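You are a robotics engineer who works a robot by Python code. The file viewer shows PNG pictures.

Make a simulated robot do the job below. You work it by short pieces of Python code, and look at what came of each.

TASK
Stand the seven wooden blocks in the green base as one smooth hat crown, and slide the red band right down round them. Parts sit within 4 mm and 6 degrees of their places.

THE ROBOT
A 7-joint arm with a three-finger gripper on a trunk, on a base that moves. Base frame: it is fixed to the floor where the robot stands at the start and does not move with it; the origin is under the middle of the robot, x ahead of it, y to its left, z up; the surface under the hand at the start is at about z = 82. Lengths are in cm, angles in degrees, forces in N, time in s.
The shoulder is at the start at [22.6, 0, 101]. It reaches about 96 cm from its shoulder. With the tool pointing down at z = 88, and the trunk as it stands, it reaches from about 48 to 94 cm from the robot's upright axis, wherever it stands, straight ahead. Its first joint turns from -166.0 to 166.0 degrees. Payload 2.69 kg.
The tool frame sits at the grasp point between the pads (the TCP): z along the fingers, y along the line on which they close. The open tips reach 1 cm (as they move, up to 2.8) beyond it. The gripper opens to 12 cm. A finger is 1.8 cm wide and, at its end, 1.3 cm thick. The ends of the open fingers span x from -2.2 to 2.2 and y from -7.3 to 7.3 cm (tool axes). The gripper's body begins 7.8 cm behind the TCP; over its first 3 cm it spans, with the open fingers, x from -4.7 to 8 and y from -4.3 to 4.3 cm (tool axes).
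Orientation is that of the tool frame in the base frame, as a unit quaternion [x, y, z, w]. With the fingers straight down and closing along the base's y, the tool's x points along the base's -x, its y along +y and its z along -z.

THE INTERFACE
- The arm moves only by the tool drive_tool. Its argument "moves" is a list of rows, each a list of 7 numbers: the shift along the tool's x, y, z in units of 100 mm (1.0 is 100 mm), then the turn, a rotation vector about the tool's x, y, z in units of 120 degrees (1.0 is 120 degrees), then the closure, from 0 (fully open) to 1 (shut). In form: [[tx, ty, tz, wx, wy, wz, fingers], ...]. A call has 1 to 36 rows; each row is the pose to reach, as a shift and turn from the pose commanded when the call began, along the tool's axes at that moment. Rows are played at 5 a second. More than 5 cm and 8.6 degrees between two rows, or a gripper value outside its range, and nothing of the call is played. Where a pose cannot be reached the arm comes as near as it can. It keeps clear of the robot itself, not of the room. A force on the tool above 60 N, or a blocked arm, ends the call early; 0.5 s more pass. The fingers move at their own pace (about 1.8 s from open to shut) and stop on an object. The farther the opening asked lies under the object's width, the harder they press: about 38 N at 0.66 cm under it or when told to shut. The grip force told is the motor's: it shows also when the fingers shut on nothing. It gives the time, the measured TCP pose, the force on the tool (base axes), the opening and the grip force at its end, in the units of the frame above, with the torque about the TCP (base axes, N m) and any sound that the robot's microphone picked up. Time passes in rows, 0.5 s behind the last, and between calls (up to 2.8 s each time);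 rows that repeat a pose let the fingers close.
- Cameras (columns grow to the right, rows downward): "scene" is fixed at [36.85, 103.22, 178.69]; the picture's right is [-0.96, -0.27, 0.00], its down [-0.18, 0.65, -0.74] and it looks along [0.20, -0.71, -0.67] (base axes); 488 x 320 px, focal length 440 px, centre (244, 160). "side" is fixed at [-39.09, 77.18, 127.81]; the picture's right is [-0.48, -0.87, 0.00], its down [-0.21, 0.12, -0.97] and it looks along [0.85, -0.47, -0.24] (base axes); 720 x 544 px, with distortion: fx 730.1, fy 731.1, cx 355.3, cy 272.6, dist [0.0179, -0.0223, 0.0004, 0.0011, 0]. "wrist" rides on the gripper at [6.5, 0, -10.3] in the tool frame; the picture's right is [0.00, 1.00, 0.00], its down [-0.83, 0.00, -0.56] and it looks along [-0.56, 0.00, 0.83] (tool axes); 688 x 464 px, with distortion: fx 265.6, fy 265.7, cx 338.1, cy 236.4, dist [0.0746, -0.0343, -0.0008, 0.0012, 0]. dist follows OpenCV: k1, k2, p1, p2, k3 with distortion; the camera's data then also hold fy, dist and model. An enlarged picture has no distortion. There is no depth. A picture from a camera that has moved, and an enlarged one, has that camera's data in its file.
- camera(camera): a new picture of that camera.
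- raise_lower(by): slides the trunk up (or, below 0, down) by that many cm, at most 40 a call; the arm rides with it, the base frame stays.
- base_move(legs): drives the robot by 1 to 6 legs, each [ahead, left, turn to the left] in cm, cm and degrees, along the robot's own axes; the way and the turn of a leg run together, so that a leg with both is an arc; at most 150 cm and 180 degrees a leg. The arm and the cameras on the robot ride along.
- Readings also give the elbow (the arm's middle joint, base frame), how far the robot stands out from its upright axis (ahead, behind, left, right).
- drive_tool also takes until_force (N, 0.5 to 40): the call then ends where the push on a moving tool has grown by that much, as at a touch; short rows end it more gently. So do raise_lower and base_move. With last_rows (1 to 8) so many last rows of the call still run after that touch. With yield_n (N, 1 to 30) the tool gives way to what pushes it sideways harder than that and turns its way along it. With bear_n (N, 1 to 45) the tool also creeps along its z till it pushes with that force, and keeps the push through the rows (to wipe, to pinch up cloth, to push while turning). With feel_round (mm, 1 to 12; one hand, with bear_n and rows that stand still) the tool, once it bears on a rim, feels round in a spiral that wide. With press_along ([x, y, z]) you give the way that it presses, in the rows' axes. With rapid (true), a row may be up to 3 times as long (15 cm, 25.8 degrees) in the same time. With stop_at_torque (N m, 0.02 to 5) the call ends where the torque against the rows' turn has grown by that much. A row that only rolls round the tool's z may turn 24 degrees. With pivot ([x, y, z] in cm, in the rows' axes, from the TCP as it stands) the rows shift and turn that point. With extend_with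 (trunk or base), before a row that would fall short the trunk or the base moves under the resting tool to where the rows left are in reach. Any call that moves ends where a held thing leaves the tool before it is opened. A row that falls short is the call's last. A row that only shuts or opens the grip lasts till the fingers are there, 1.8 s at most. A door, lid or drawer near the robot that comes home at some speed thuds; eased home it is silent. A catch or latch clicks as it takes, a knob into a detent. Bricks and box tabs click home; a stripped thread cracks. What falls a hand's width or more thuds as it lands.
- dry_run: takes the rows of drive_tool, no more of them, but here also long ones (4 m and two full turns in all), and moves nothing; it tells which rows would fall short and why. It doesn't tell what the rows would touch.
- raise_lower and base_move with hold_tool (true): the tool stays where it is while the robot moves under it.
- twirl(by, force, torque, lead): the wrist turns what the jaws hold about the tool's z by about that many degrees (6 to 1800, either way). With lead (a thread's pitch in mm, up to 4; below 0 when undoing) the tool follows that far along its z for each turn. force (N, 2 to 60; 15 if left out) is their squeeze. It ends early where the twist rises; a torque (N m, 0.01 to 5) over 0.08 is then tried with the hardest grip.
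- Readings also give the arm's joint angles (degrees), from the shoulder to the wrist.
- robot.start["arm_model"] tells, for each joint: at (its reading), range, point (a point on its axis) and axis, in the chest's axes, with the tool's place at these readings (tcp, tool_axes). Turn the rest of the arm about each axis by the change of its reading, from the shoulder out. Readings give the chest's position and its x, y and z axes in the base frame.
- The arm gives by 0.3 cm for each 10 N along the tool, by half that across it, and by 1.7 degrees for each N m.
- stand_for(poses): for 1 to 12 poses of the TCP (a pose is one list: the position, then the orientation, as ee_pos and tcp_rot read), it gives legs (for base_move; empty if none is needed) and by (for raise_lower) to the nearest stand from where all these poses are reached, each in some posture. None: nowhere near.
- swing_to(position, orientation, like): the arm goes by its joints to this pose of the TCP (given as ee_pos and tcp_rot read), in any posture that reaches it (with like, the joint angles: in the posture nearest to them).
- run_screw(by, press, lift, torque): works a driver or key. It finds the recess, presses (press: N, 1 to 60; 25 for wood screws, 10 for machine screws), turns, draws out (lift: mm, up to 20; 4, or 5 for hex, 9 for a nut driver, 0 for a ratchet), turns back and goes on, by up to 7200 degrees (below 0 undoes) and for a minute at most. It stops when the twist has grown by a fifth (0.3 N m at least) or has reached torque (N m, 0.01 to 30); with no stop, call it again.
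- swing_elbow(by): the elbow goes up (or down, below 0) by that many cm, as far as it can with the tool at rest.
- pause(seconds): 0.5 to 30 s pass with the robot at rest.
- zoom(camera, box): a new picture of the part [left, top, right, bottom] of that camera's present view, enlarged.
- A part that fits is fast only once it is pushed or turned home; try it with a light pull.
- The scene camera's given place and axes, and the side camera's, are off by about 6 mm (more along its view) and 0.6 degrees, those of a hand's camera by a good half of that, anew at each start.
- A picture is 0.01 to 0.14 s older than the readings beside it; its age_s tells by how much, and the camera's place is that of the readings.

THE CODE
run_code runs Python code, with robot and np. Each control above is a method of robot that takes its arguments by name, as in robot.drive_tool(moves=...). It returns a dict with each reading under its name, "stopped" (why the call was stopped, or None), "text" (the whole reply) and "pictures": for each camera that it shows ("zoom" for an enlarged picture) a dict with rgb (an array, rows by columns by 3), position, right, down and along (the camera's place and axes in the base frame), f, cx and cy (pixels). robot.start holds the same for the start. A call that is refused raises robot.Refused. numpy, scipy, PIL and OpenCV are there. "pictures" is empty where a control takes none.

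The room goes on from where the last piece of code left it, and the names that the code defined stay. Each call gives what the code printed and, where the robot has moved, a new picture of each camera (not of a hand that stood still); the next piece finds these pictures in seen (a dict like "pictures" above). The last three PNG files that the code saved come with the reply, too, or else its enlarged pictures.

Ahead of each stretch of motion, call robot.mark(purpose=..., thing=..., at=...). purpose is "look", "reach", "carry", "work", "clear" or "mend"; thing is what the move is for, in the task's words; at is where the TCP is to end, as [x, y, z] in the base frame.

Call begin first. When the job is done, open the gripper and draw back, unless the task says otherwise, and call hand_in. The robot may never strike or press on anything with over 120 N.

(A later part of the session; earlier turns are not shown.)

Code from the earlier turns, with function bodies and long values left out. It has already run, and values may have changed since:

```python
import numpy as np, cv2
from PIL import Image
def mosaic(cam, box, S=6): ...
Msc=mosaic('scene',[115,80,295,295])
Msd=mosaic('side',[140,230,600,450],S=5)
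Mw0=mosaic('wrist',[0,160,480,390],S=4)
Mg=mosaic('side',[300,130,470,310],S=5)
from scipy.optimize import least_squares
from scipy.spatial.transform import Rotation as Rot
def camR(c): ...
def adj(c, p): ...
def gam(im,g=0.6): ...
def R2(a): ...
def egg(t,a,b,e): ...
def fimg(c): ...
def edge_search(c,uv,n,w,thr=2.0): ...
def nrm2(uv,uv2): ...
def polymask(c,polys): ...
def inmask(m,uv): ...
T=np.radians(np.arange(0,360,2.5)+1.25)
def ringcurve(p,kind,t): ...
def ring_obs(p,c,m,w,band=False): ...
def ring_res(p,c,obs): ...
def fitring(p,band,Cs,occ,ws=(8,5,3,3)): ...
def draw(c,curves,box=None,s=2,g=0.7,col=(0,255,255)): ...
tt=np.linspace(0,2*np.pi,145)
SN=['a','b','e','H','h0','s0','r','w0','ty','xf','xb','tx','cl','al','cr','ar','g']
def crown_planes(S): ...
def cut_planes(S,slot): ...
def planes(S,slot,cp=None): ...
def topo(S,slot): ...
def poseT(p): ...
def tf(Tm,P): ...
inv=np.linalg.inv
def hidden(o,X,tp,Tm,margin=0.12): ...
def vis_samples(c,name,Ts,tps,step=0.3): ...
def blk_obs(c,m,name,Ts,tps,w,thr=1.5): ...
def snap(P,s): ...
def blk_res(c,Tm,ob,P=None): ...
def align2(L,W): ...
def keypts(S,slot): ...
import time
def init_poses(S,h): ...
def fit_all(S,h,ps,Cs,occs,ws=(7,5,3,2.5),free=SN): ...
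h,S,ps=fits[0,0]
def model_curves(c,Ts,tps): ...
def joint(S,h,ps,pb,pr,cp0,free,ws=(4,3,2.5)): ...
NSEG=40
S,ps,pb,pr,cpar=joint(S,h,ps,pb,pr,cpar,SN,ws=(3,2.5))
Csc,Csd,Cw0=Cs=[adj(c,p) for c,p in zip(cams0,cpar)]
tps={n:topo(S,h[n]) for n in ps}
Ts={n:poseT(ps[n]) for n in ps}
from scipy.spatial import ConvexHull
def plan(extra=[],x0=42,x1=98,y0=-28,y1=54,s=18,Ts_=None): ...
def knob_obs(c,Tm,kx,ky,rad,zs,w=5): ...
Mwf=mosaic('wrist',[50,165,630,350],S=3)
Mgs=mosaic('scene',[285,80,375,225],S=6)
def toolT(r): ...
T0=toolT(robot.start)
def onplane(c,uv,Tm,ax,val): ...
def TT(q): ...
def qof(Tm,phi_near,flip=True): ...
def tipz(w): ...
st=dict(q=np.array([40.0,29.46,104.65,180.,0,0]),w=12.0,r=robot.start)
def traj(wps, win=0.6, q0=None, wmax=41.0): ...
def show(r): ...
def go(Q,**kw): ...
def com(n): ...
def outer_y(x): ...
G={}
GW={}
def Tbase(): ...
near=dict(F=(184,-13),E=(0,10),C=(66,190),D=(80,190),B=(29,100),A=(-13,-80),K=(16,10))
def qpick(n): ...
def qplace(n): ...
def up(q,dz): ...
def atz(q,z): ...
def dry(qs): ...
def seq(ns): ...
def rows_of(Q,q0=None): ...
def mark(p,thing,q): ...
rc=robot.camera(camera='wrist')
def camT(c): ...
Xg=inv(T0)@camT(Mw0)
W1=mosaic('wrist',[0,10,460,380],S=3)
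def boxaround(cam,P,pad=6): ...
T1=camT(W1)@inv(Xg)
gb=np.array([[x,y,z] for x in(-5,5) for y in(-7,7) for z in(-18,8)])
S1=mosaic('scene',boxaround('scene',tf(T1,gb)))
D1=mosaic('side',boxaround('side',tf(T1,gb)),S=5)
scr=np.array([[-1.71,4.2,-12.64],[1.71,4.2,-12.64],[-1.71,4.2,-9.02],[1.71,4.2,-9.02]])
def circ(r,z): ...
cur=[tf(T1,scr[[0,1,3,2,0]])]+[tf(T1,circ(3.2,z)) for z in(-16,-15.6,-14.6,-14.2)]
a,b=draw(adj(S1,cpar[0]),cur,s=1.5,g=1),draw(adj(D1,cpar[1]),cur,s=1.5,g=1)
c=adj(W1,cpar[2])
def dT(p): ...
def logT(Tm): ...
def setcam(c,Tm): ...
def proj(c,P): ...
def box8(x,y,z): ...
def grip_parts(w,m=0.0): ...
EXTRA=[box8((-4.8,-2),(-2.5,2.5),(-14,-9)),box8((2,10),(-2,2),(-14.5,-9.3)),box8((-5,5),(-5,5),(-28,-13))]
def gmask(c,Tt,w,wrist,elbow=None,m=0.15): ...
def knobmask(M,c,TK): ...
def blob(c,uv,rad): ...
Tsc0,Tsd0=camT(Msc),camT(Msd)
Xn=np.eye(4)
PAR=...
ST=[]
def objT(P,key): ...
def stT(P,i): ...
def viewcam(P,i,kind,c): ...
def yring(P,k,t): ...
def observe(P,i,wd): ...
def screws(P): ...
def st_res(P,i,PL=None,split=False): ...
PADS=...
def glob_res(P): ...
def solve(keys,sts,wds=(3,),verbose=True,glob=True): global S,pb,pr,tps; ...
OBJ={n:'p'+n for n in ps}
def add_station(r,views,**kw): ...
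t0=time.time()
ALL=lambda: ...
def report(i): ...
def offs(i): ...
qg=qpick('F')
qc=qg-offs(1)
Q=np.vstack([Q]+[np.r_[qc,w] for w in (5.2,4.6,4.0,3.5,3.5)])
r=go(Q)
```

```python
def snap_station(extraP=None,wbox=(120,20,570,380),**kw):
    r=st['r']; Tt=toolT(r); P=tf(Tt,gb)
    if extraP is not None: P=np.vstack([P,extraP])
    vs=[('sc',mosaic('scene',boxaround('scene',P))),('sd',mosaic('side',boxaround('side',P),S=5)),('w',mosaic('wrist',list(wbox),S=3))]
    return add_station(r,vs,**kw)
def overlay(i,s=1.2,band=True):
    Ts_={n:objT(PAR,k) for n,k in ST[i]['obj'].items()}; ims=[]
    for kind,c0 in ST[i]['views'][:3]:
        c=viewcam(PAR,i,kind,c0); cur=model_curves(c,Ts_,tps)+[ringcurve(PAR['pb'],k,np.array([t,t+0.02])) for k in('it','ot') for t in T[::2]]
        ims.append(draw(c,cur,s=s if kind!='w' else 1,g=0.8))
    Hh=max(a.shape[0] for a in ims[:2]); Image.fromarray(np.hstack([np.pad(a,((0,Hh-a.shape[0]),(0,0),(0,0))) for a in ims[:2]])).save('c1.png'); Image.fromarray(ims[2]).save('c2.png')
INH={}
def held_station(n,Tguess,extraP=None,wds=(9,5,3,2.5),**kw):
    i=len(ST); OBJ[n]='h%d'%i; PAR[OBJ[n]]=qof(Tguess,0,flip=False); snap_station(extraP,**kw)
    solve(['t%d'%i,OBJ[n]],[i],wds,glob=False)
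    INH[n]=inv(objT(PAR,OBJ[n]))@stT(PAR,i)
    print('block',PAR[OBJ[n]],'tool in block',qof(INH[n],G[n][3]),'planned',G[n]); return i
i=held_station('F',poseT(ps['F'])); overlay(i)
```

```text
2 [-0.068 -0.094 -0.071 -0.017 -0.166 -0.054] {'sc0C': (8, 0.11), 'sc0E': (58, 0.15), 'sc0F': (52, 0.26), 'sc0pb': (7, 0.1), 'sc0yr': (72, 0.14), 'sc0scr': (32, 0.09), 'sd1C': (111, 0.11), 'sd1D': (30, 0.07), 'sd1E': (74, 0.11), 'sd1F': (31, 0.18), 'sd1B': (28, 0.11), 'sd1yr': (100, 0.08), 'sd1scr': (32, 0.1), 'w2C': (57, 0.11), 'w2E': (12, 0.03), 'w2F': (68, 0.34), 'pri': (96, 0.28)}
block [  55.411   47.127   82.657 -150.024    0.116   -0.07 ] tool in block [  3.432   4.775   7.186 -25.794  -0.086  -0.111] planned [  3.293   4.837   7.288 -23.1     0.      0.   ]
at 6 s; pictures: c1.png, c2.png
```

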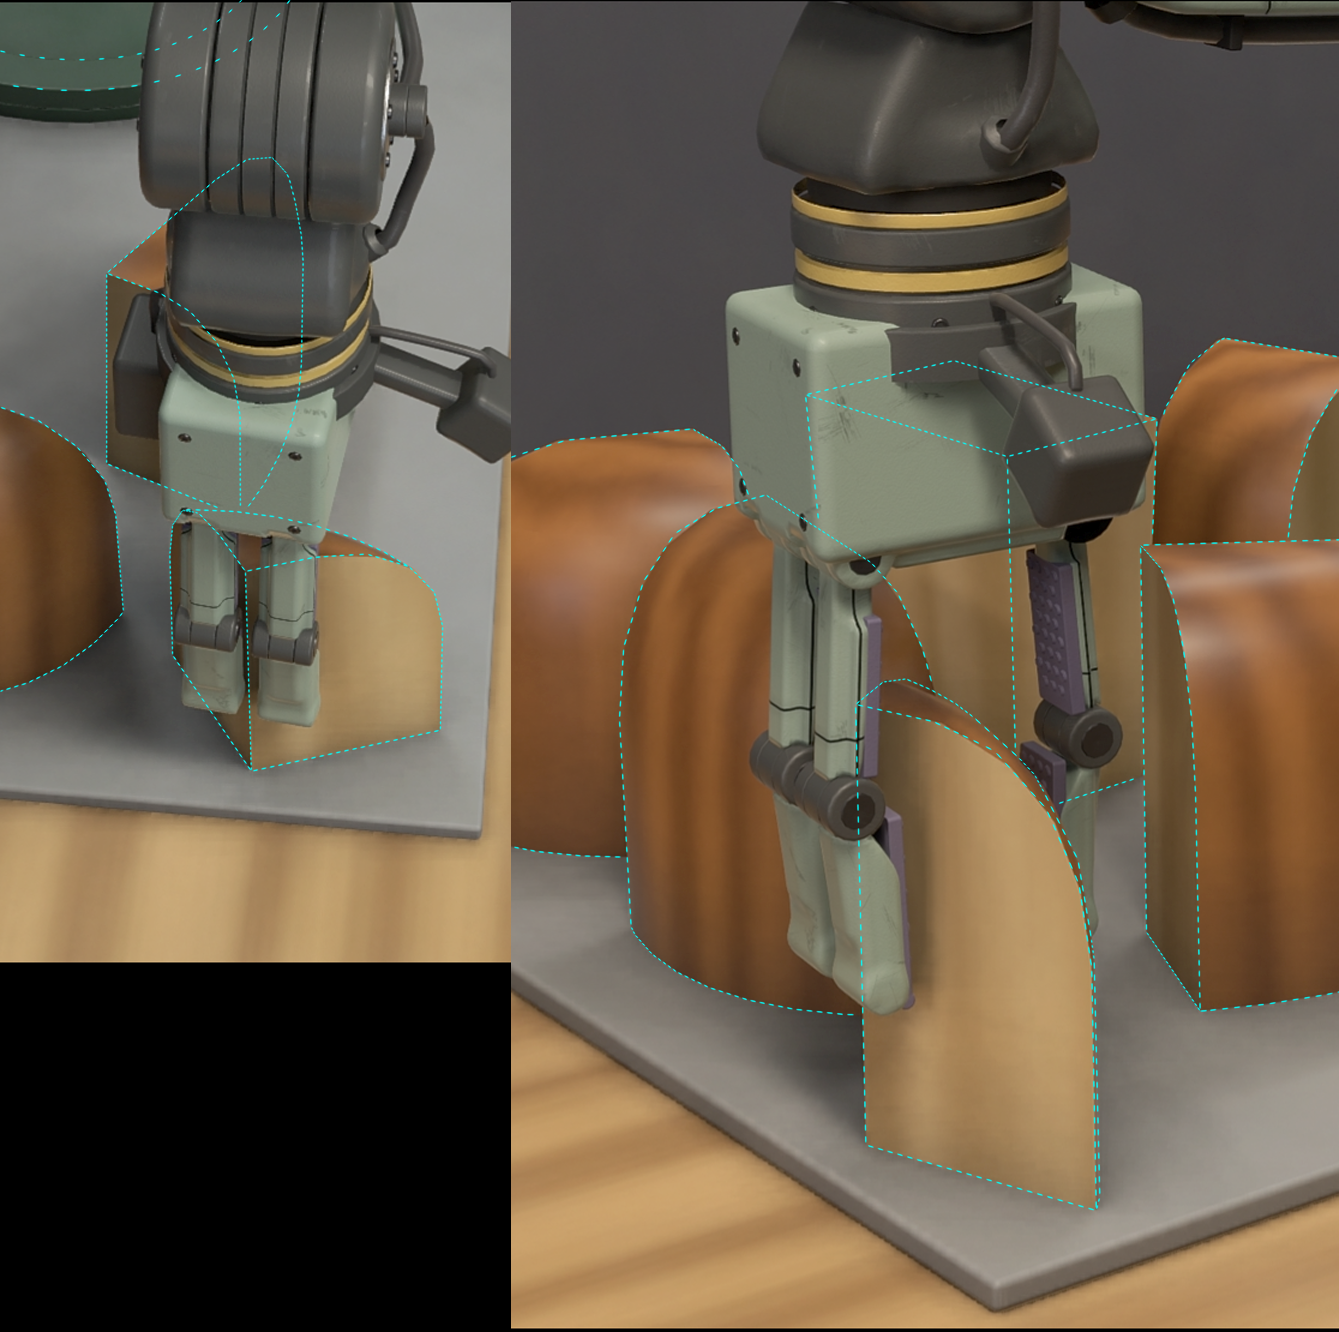

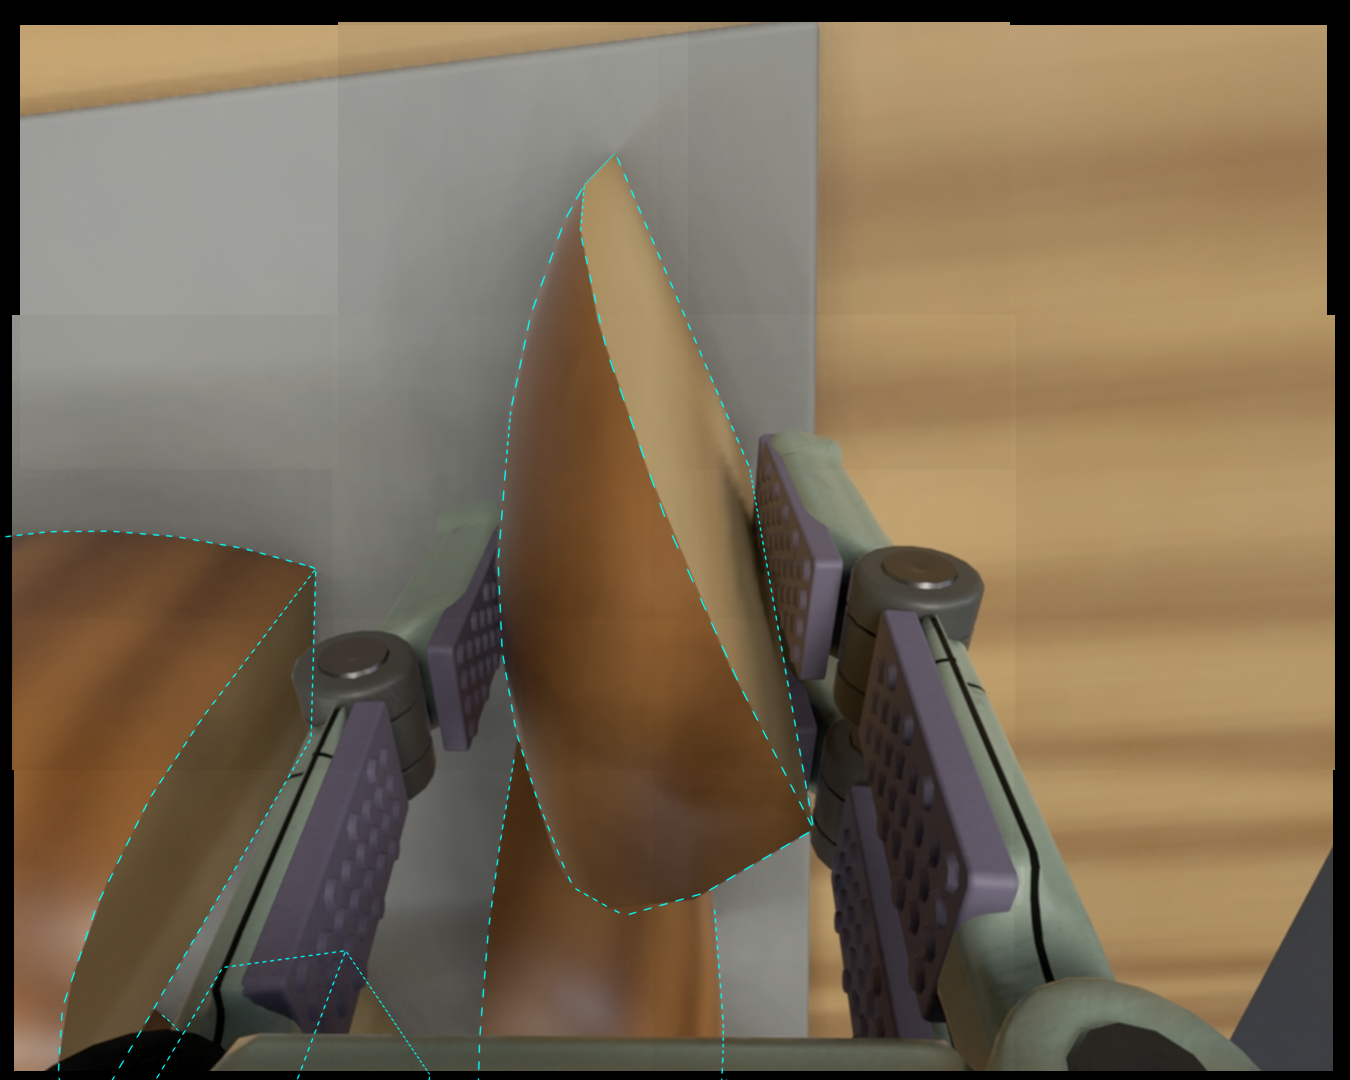

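```python
def surf(V,step=0.5):
    H=ConvexHull(V); out=[V]
    for s in H.simplices:
        for a,b in((0,1),(1,2),(2,0)):
            n=int(np.linalg.norm(V[s[a]]-V[s[b]])/step)
            if n: out.append(V[s[a]]+(V[s[b]]-V[s[a]])*((np.arange(n)+0.5)/n)[:,None])
    return np.unique(np.vstack(out).round(3),axis=0)
def sdist(n,Tm,X):
    P=tps[n]['P'][tps[n]['act']]; return (tf(inv(Tm),X)@P[:,:3].T+P[:,3]).max(1)
def rimd(X,off=0.06):
    # distance inside the rim's inner wall (positive inside)
    p=PAR['pb']; L=(X[:,:2]-p[:2])@R2(p[2]); q=egg(tt,p[3]+off,p[4]+off,0.152); tg=np.diff(q,axis=0); n=np.c_[tg[:,1],-tg[:,0]]; n/=np.linalg.norm(n,axis=1)[:,None]
    return -(L@n.T-(n*q[:-1]).sum(1)).max(1)
def check(Q,held=None,hw=None):
    Qs=np.vstack([np.r_[st['q'],st['w']],Q]); Qs=np.array([Qs[i]+(Qs[i+1]-Qs[i])*u for i in range(len(Qs)-1) for u in(0.5,1)])
    Hs=tf(inv(INH[held]),surf(tps[held]['V'])) if held else None; best={}
    for k,q in enumerate(Qs):
        Tt=TT(q[:6]); w=max(q[6],hw or (GW[held] if held else 0))
        Gs=tf(Tt,np.vstack([surf(p,1.0) for p in grip_parts(w)+EXTRA[:2]]))
        for lab,X in(('grip',Gs),)+((('held',tf(Tt,Hs)),) if held else ()):
            for n in OBJ:
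                if n==held: continue
                Tm=objT(PAR,OBJ[n]); d=sdist(n,Tm,X).min()
                if n=='K':
                    L=tf(inv(Tm),X); d=min(d,np.maximum(np.hypot(L[:,0]+0.2,L[:,1])-1.3,L[:,2]-13.8).min())
                if d<best.get((lab,n),(2.5,))[0]: best[lab,n]=(round(float(d),2),k/2+0.5)
            d=rimd(X); d=np.maximum(np.maximum(d,-d-1.85),X[:,2]-PAR['pb'][11]).min()
            if d<best.get((lab,'rim'),(2.5,))[0]: best[lab,'rim']=(round(float(d),2),k/2+0.5)
    dq=np.diff(np.vstack([np.r_[st['q'],st['w']],Q]),axis=0)
    print(len(Q),'rows; max step',np.linalg.norm(dq[:,:3],axis=1).max().round(2),np.abs(dq[:,3]).max().round(2),best); return min([b[0] for b in best.values()]+[9])
def qtarget(n,dx=0,dy=0,dz=0,da=0): return qof(Tbase()@poseT([dx,dy,dz,da])@INH[n],near[n][1])
q0=st['q'].copy(); qt=qtarget('F',-0.5,-0.8,0.8); print(qt)
a=up(q0,3); b=up(q0,13)+[0,0,0,-12,0,0]; c=atz(qt,103)+[-1.5,0,0,12,0,0]; d=up(qt,3.5)
Q=traj([(a,3.5,12),(b,3.5,22),(c,3.5,22),(d,3.5,20),(qt,3.5,7)],wmax=42)
m=check(Q,'F'); print(robot.dry_run(moves=rows_of(Q))['text'])
```

```text
[ 77.203  10.79   91.446 -16.394  -0.067  -0.124]
33 rows; max step 3.57 8.17 {('held', 'C'): (2.03, 9.5), ('held', 'K'): (2.09, 20.5), ('held', 'B'): (2.1, 23.0), ('held', 'rim'): (0.88, 33.0)}
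every row is in reach
at 6 s; pictures: scene, wrist, side
```

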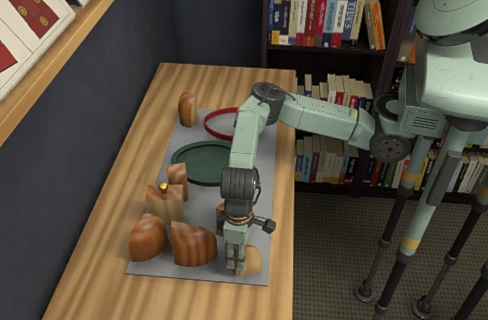

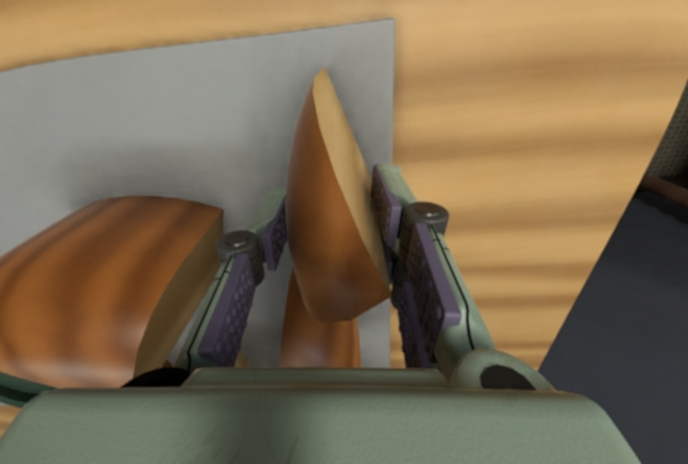

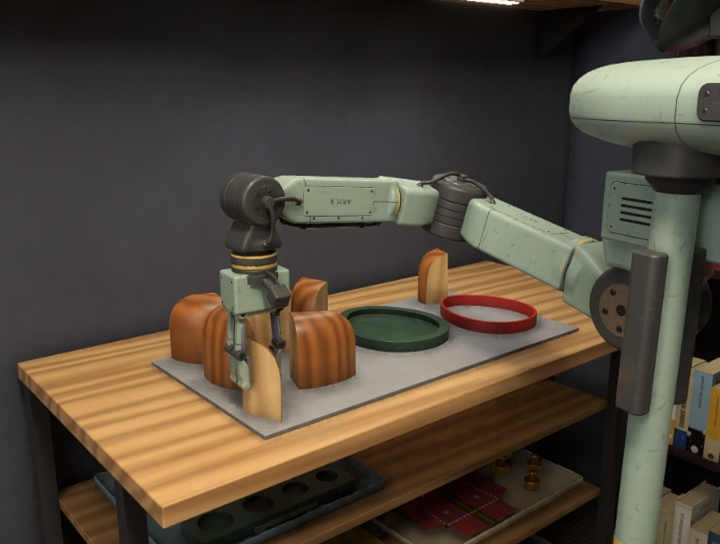

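```python
qt=qtarget('F',-0.35,-0.55,1.7); d=up(qt,2.5)
Q=traj([(a,3.5,12),(b,3.5,22),(c,3.5,22),(d,3.5,20),(qt,3.5,5)],wmax=42); check(Q,'F')
mark('carry','F',qtarget('F'))
r=go(Q)
basebox=ringcurve(PAR['pb'],'ob',tt)
i=held_station('F',toolT(r)@inv(INH['F']),basebox); overlay(i)
def inbase(n): return qof(inv(Tbase())@objT(PAR,OBJ[n]),0,flip=False)
print(inbase('F'),offs(i))
```

```text
33 rows; max step 3.57 8.18 {('held', 'C'): (2.03, 9.5), ('held', 'K'): (2.08, 20.0), ('held', 'B'): (2.1, 23.0), ('held', 'rim'): (0.64, 33.0)}
{'stopped': None, 'time': 13.0, 'ee_pos': [77.49, 11.19, 92.34], 'ft_force': [-0.3, 0.1, 0.8], 'wrist_torque': [-0.05, -0.12, -0.04], 'gripper_width': 4.25, 'gripper_force': 34.5, 'joint angles': [32.8, 110.2, -89.8, 85.1, -70.3, 92.0, 69.1], 'elbow': [53.1, -14.85, 113.67]} []
meas-cmd [ 0.18   0.128 -0.006 -0.044 -0.209 -0.184]
3 [ 0.077  0.196 -0.092 -0.095 -0.01   0.026] {'sc0C': (6, 0.19), 'sc0F': (68, 0.16), 'sc0K': (31, 0.17), 'sc0B': (70, 0.13), 'sc0pb': (193, 0.19), 'sc0pr': (135, 0.08), 'sc0yr': (74, 0.09), 'sc0scr': (32, 0.24), 'sd1C': (35, 0.4), 'sd1F': (60, 0.67), 'sd1A': (165, 0.15), 'sd1B': (44, 0.24), 'sd1pb': (216, 0.18), 'sd1pr': (29, 0.21), 'sd1yr': (91, 0.09), 'w2F': (55, 0.23), 'w2B': (84, 0.23), 'w2pb': (132, 0.38), 'pri': (96, 0.24)}
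block [74.622  5.89  84.612  8.137 -0.154  1.81 ] tool in block [  3.328   4.646   7.922 -24.608  -0.502  -2.031] planned [  3.293   4.837   7.288 -23.1     0.      0.   ]
[-0.415 -0.438  1.152 -1.263  0.143  1.811] [ 0.198 -0.081  0.087 -0.07  -0.297 -0.147]
at 13 s; pictures: scene, wrist, side, c1.png, c2.png
```

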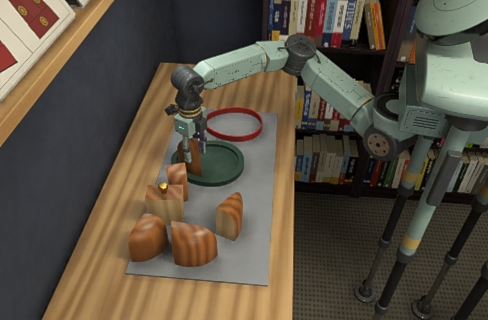

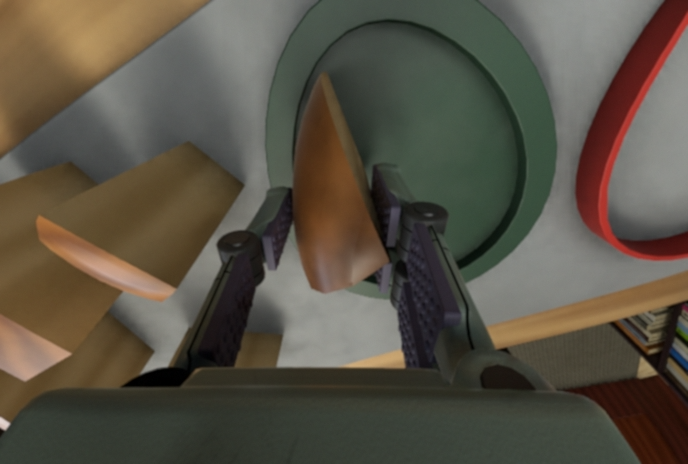

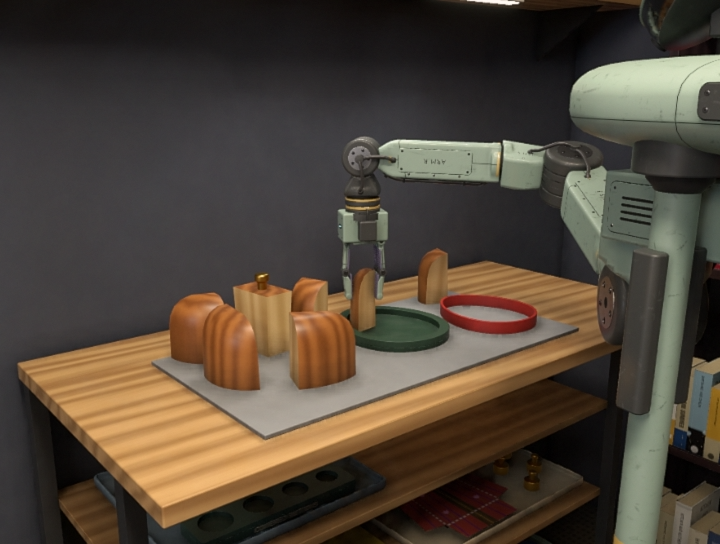

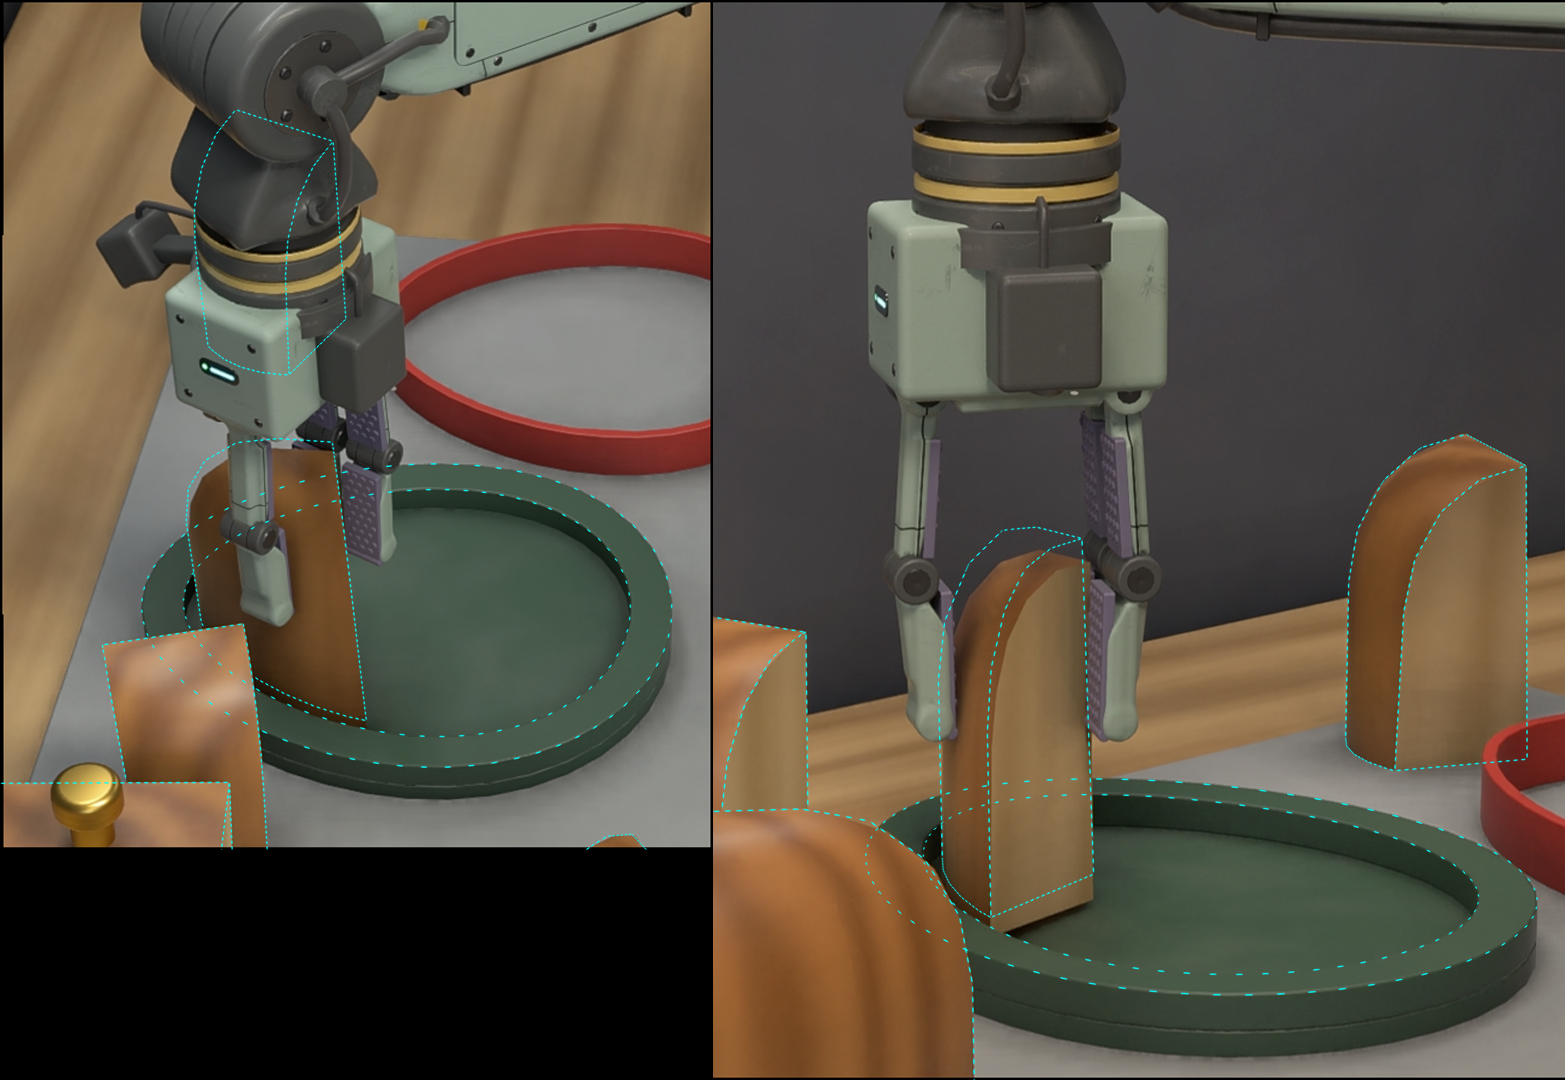

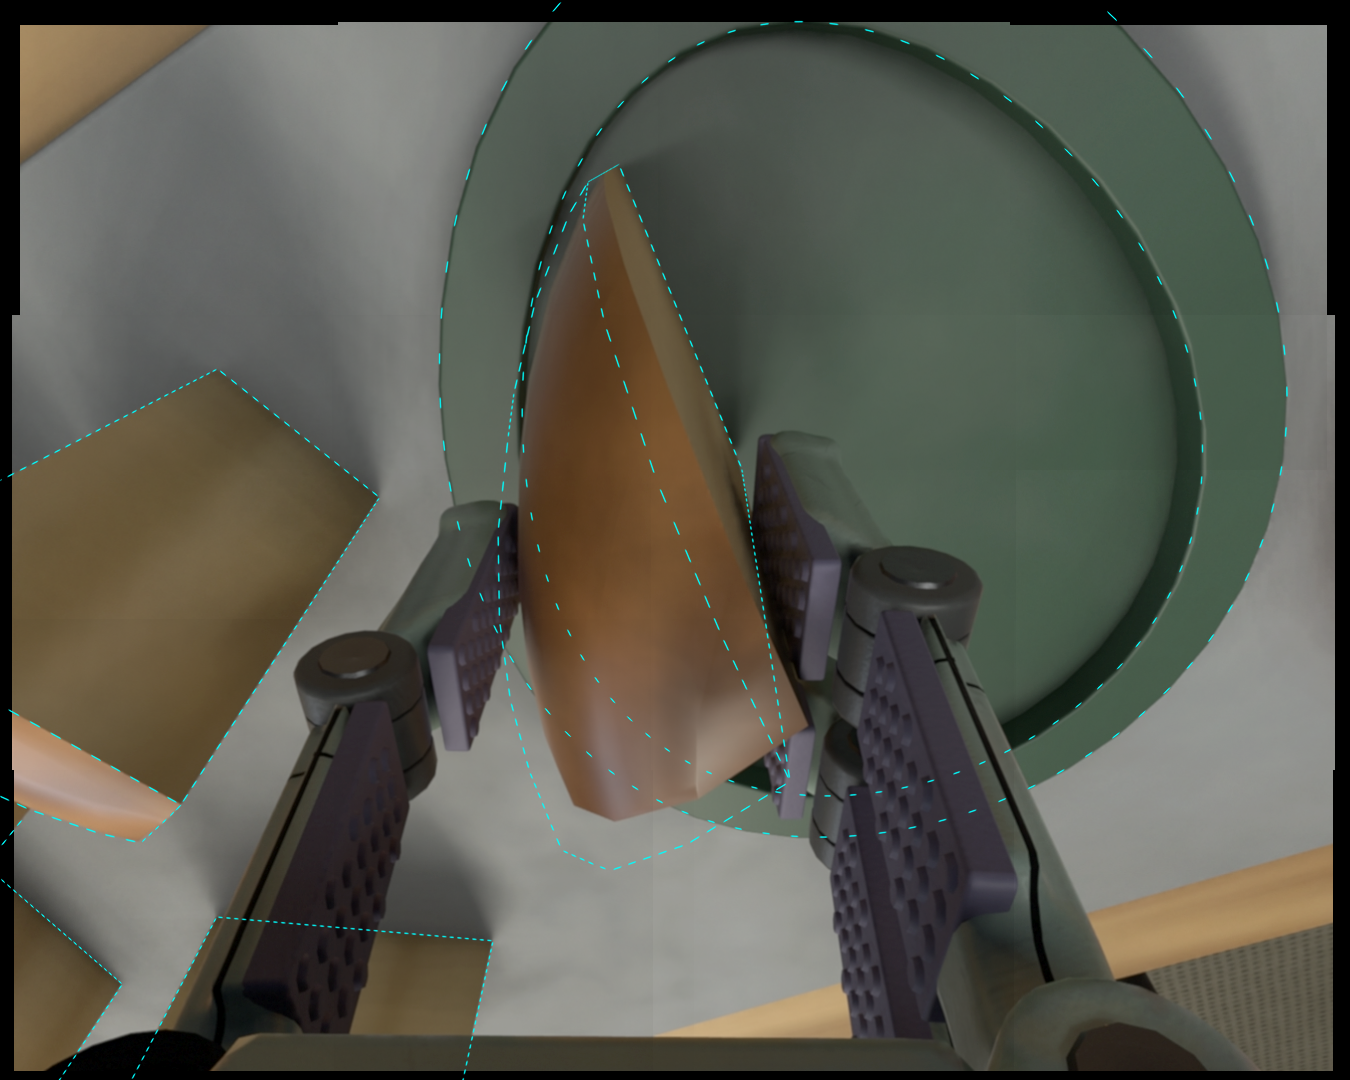

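```python
kp=keypts(S,'FL'); tp=tps['F']; nb=NSEG*5+1
cb=tp['V'][tp['I'][:,nb]&tp['I'][:,nb+1]&tp['I'][:,nb+2]][0]
cams=[viewcam(PAR,i,k,c) for k,c in ST[i]['views']]
wsc=int(round(cams[0]['rgb'].shape[1]*1.2))
man=[(2,kp[0],(808,725)),(2,kp[1],(619,165)),(1,cb,((1093-wsc)/1.2,900/1.2)),(1,kp[0],((1091-wsc)/1.2,561/1.2)),(0,kp[2],(365/1.2,721/1.2))]
s=least_squares(lambda p:np.concatenate([proj(cams[k],tf(poseT(p),X))[0]-uv for k,X,uv in man]),PAR['h3']); print(s.x,s.fun)
PAR['h3']=s.x
solve(['t3','h3'],[3],(6,4,3),glob=False,verbose=False)
t0=time.time(); solve(ALL(),[0,1,2,3],(3,2.5),verbose=False); print(time.time()-t0)
for k in PAR: print(k,PAR[k])
report(3); overlay(3)
INH['F']=inv(objT(PAR,'h3'))@stT(PAR,3); print(qof(INH['F'],-23),inbase('F'),offs(3))
V=tf(objT(PAR,'h3'),tp['V'][tp['V'][:,2]<0.01]); print(np.c_[V[:,2]-PAR['pb'][10],rimd(V)])
```

```text
[74.606  5.879 83.765  8.349  1.903  2.804] [ 0.91  -0.199  0.122 -0.497  0.321 -2.527 -1.261 -1.368  1.958  6.897]
20.683505535125732
sc [-0.3    0.12   0.246 -0.044  0.476 -0.463]
sd [-0.044 -0.138  1.018 -0.235 -0.029  0.053]
X [ 0.334 -0.016 -0.231  0.193  0.097 -0.475]
shape [  9.87    7.975   0.152  11.026   5.95    1.001   0.389   2.435   0.035   4.037   4.448   0.05    2.277 -16.645  -1.62   13.98    0.053]
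zf [82.62]
pb [74.933  6.543  9.567  9.884  7.971  0.154 11.699  9.8    0.124 82.637 83.434 84.574]
pr [ 72.807 -14.804  10.502   9.937   8.028   0.147  10.34    8.415   0.142  82.622  82.626  85.004]
scr [  1.703   4.211 -12.742  -9.132]
yr [  3.116 -16.121 -15.807 -14.759 -14.338]
pC [  65.313   30.047 -113.902]
pD [ 82.509  37.173 -99.826]
pE [70.545 36.63   2.523]
pF [  55.763   47.072 -152.664]
pK [78.37  31.139 16.494]
pA [ 86.995 -19.247  77.388]
pB [ 81.984  15.645 -61.012]
pad [ 0.049  0.073  0.073 -0.036  0.895]
t0 [-0.012  0.024  0.033 -0.036  0.005 -0.139]
t1 [ 0.065  0.092  0.067 -0.048  0.04   0.052]
h2 [  55.368   47.169   82.638 -149.926    0.118   -0.043]
t2 [-0.031 -0.037 -0.041 -0.008 -0.135 -0.08 ]
h3 [74.57   6.088 83.669  8.201  2.037  2.611]
t3 [ 0.022  0.063 -0.059 -0.085  0.025 -0.043]
3 [ 0.022  0.063 -0.059 -0.085  0.025 -0.043] {'sc0C': (6, 0.32), 'sc0F': (61, 0.13), 'sc0K': (32, 0.21), 'sc0B': (70, 0.15), 'sc0pb': (192, 0.18), 'sc0pr': (136, 0.07), 'sc0yr': (92, 0.14), 'sc0scr': (32, 0.06), 'sd1C': (35, 0.33), 'sd1F': (106, 0.22), 'sd1A': (164, 0.11), 'sd1B': (44, 0.2), 'sd1pb': (217, 0.21), 'sd1pr': (29, 0.23), 'sd1yr': (119, 0.1), 'w2F': (117, 0.17), 'w2B': (82, 0.15), 'w2pb': (141, 0.28), 'pri': (96, 0.12)}
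[  3.263   4.93    8.67  -24.599  -2.793  -2.546] [-0.434 -0.388  0.235 -1.366  2.443  2.237] [ 0.183  0.062  0.054 -0.001 -0.297 -0.184]
[[ 0.534  0.505]
 [ 0.494  0.511]
 [ 0.247  5.259]
 [ 0.415  0.563]
 [ 0.332  0.605]
 [ 0.248  0.641]
 [ 0.165  0.669]
 [ 0.087  0.685]
 [ 0.013  0.679]
 [-0.028  0.685]]
at 13 s; pictures: c1.png, c2.png
```

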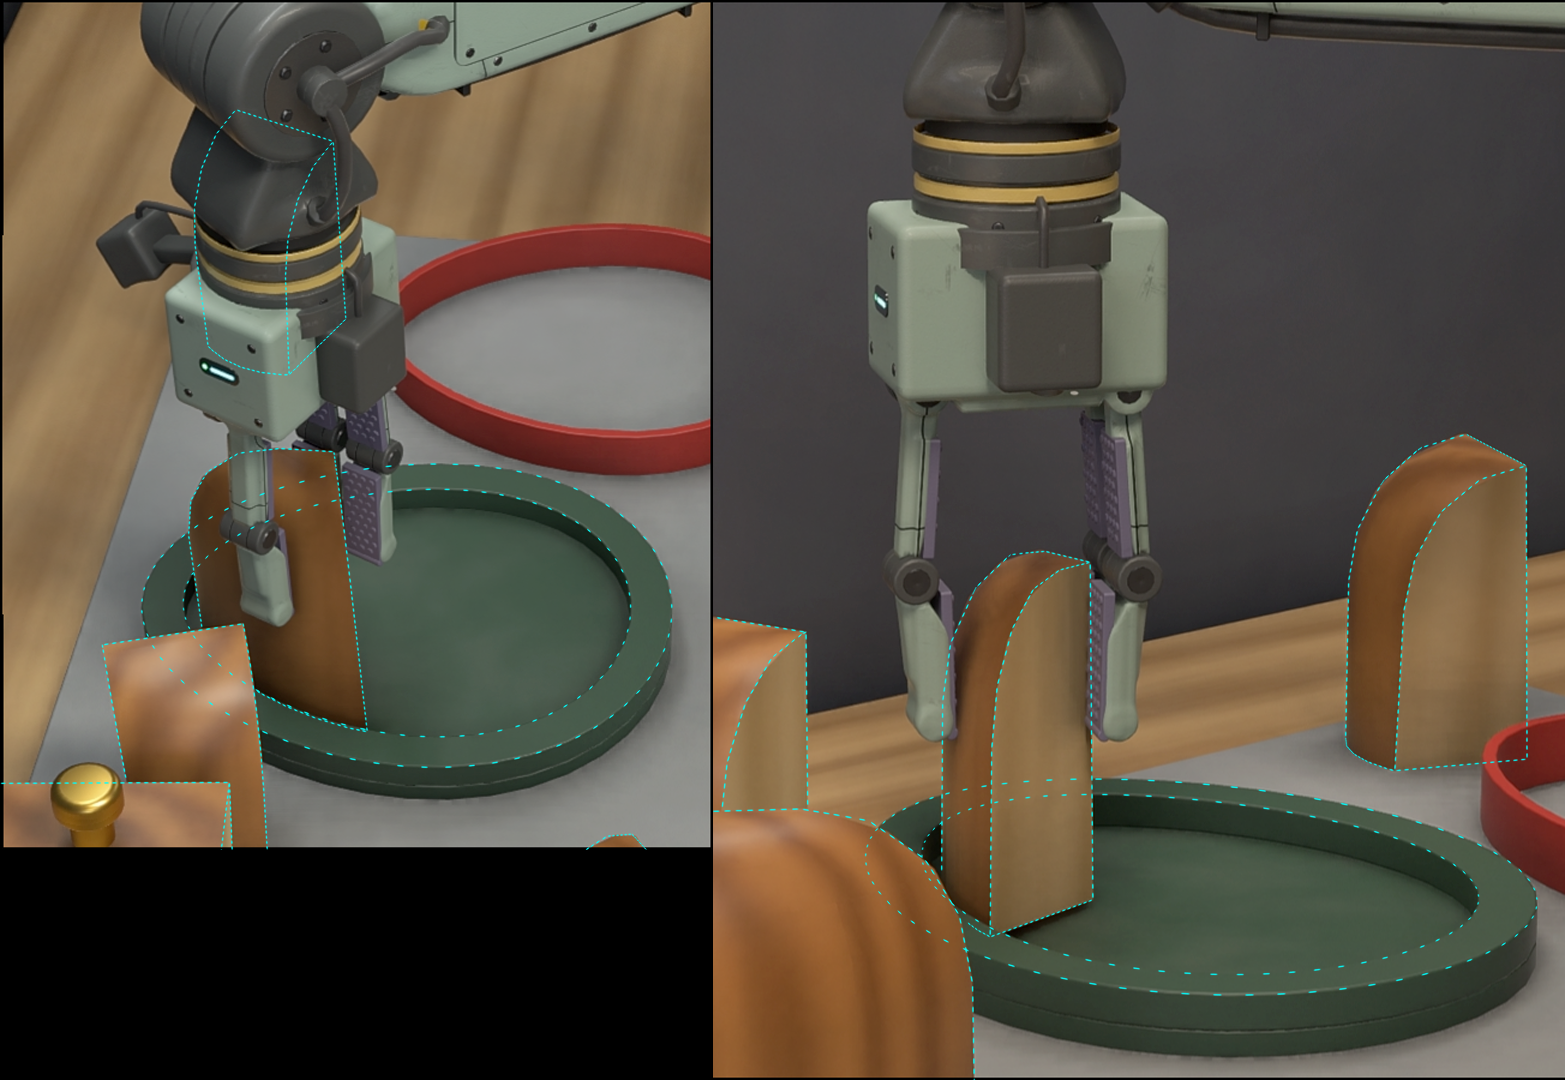

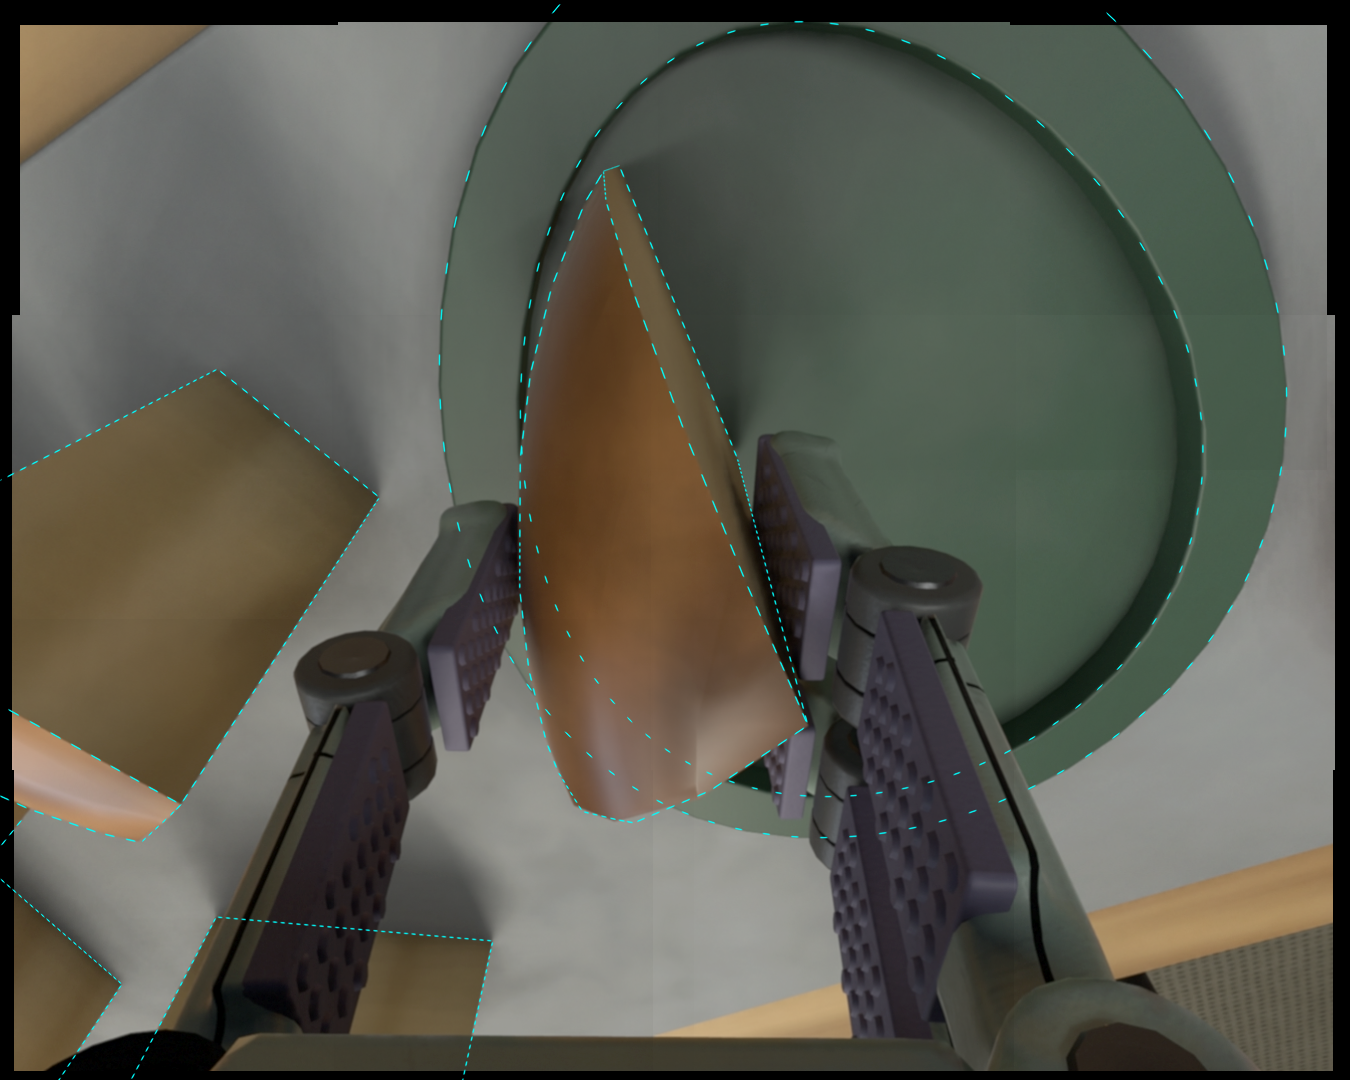

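```python
qt=qtarget('F',-0.03,-0.05,0.02)-offs(3); print(qt-st['q'])
Q=traj([(qt,3.5,1.5)],win=0.4); print(len(Q))
r=go(Q)
def feet(n):
    V=tps[n]['V']; V=tf(objT(PAR,OBJ[n]),V[V[:,2]<0.01]); d=rimd(V,0.02); z=V[:,2]-PAR['pb'][10]
    c=tf(inv(Tbase())@objT(PAR,OBJ[n]),com(n)[1])[0]-com(n)[1]
    print(n,'pose in base',inbase(n),'centre off',c,'foot z',z.min().round(2),z.max().round(2),'rim gap',d[d<2.5].round(2))
i=held_station('F',toolT(r)@inv(INH['F']),basebox); feet('F'); print(offs(i)); overlay(i)
```

```text
[-0.183  0.768 -0.276  1.363 -1.967 -2.668]
5
{'stopped': None, 'time': 14.3, 'ee_pos': [77.2, 11.74, 92.16], 'ft_force': [1.0, -1.6, 3.0], 'wrist_torque': [-0.04, 0.0, 0.01], 'gripper_width': 4.25, 'gripper_force': 34.7, 'joint angles': [32.5, 111.2, -90.3, 87.7, -72.6, 90.6, 70.3], 'elbow': [52.85, -15.25, 114.17]} []
meas-cmd [ 0.073 -0.09   0.09  -0.03  -0.22  -0.263]
4 [ 0.103 -0.049  0.039  0.035 -0.091  0.03 ] {'sc0C': (16, 0.48), 'sc0F': (57, 0.13), 'sc0K': (33, 0.17), 'sc0B': (69, 0.13), 'sc0pb': (188, 0.18), 'sc0pr': (125, 0.08), 'sc0yr': (92, 0.27), 'sc0scr': (32, 0.03), 'sd1C': (37, 0.3), 'sd1F': (96, 0.2), 'sd1A': (162, 0.12), 'sd1B': (52, 0.2), 'sd1pb': (213, 0.21), 'sd1pr': (29, 0.24), 'sd1yr': (117, 0.12), 'w2F': (111, 0.16), 'w2B': (73, 0.14), 'w2pb': (156, 0.32), 'pri': (96, 0.16)}
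block [74.992  6.367 83.421  9.498  0.006 -0.795] tool in block [  3.299   4.917   8.671 -24.573  -2.531  -1.787] planned [  3.293   4.837   7.288 -23.1     0.      0.   ]
F pose in base [ 0.029 -0.183 -0.013 -0.069 -0.126 -0.785] centre off [-0.032 -0.178  0.035] foot z -0.02 0.11 rim gap [0.21 0.19 0.18 0.17 0.16 0.15 0.13 0.11 0.12]
[ 0.187 -0.07   0.056 -0.059 -0.162 -0.184]
at 14 s; pictures: scene, wrist, side, c1.png, c2.png
```

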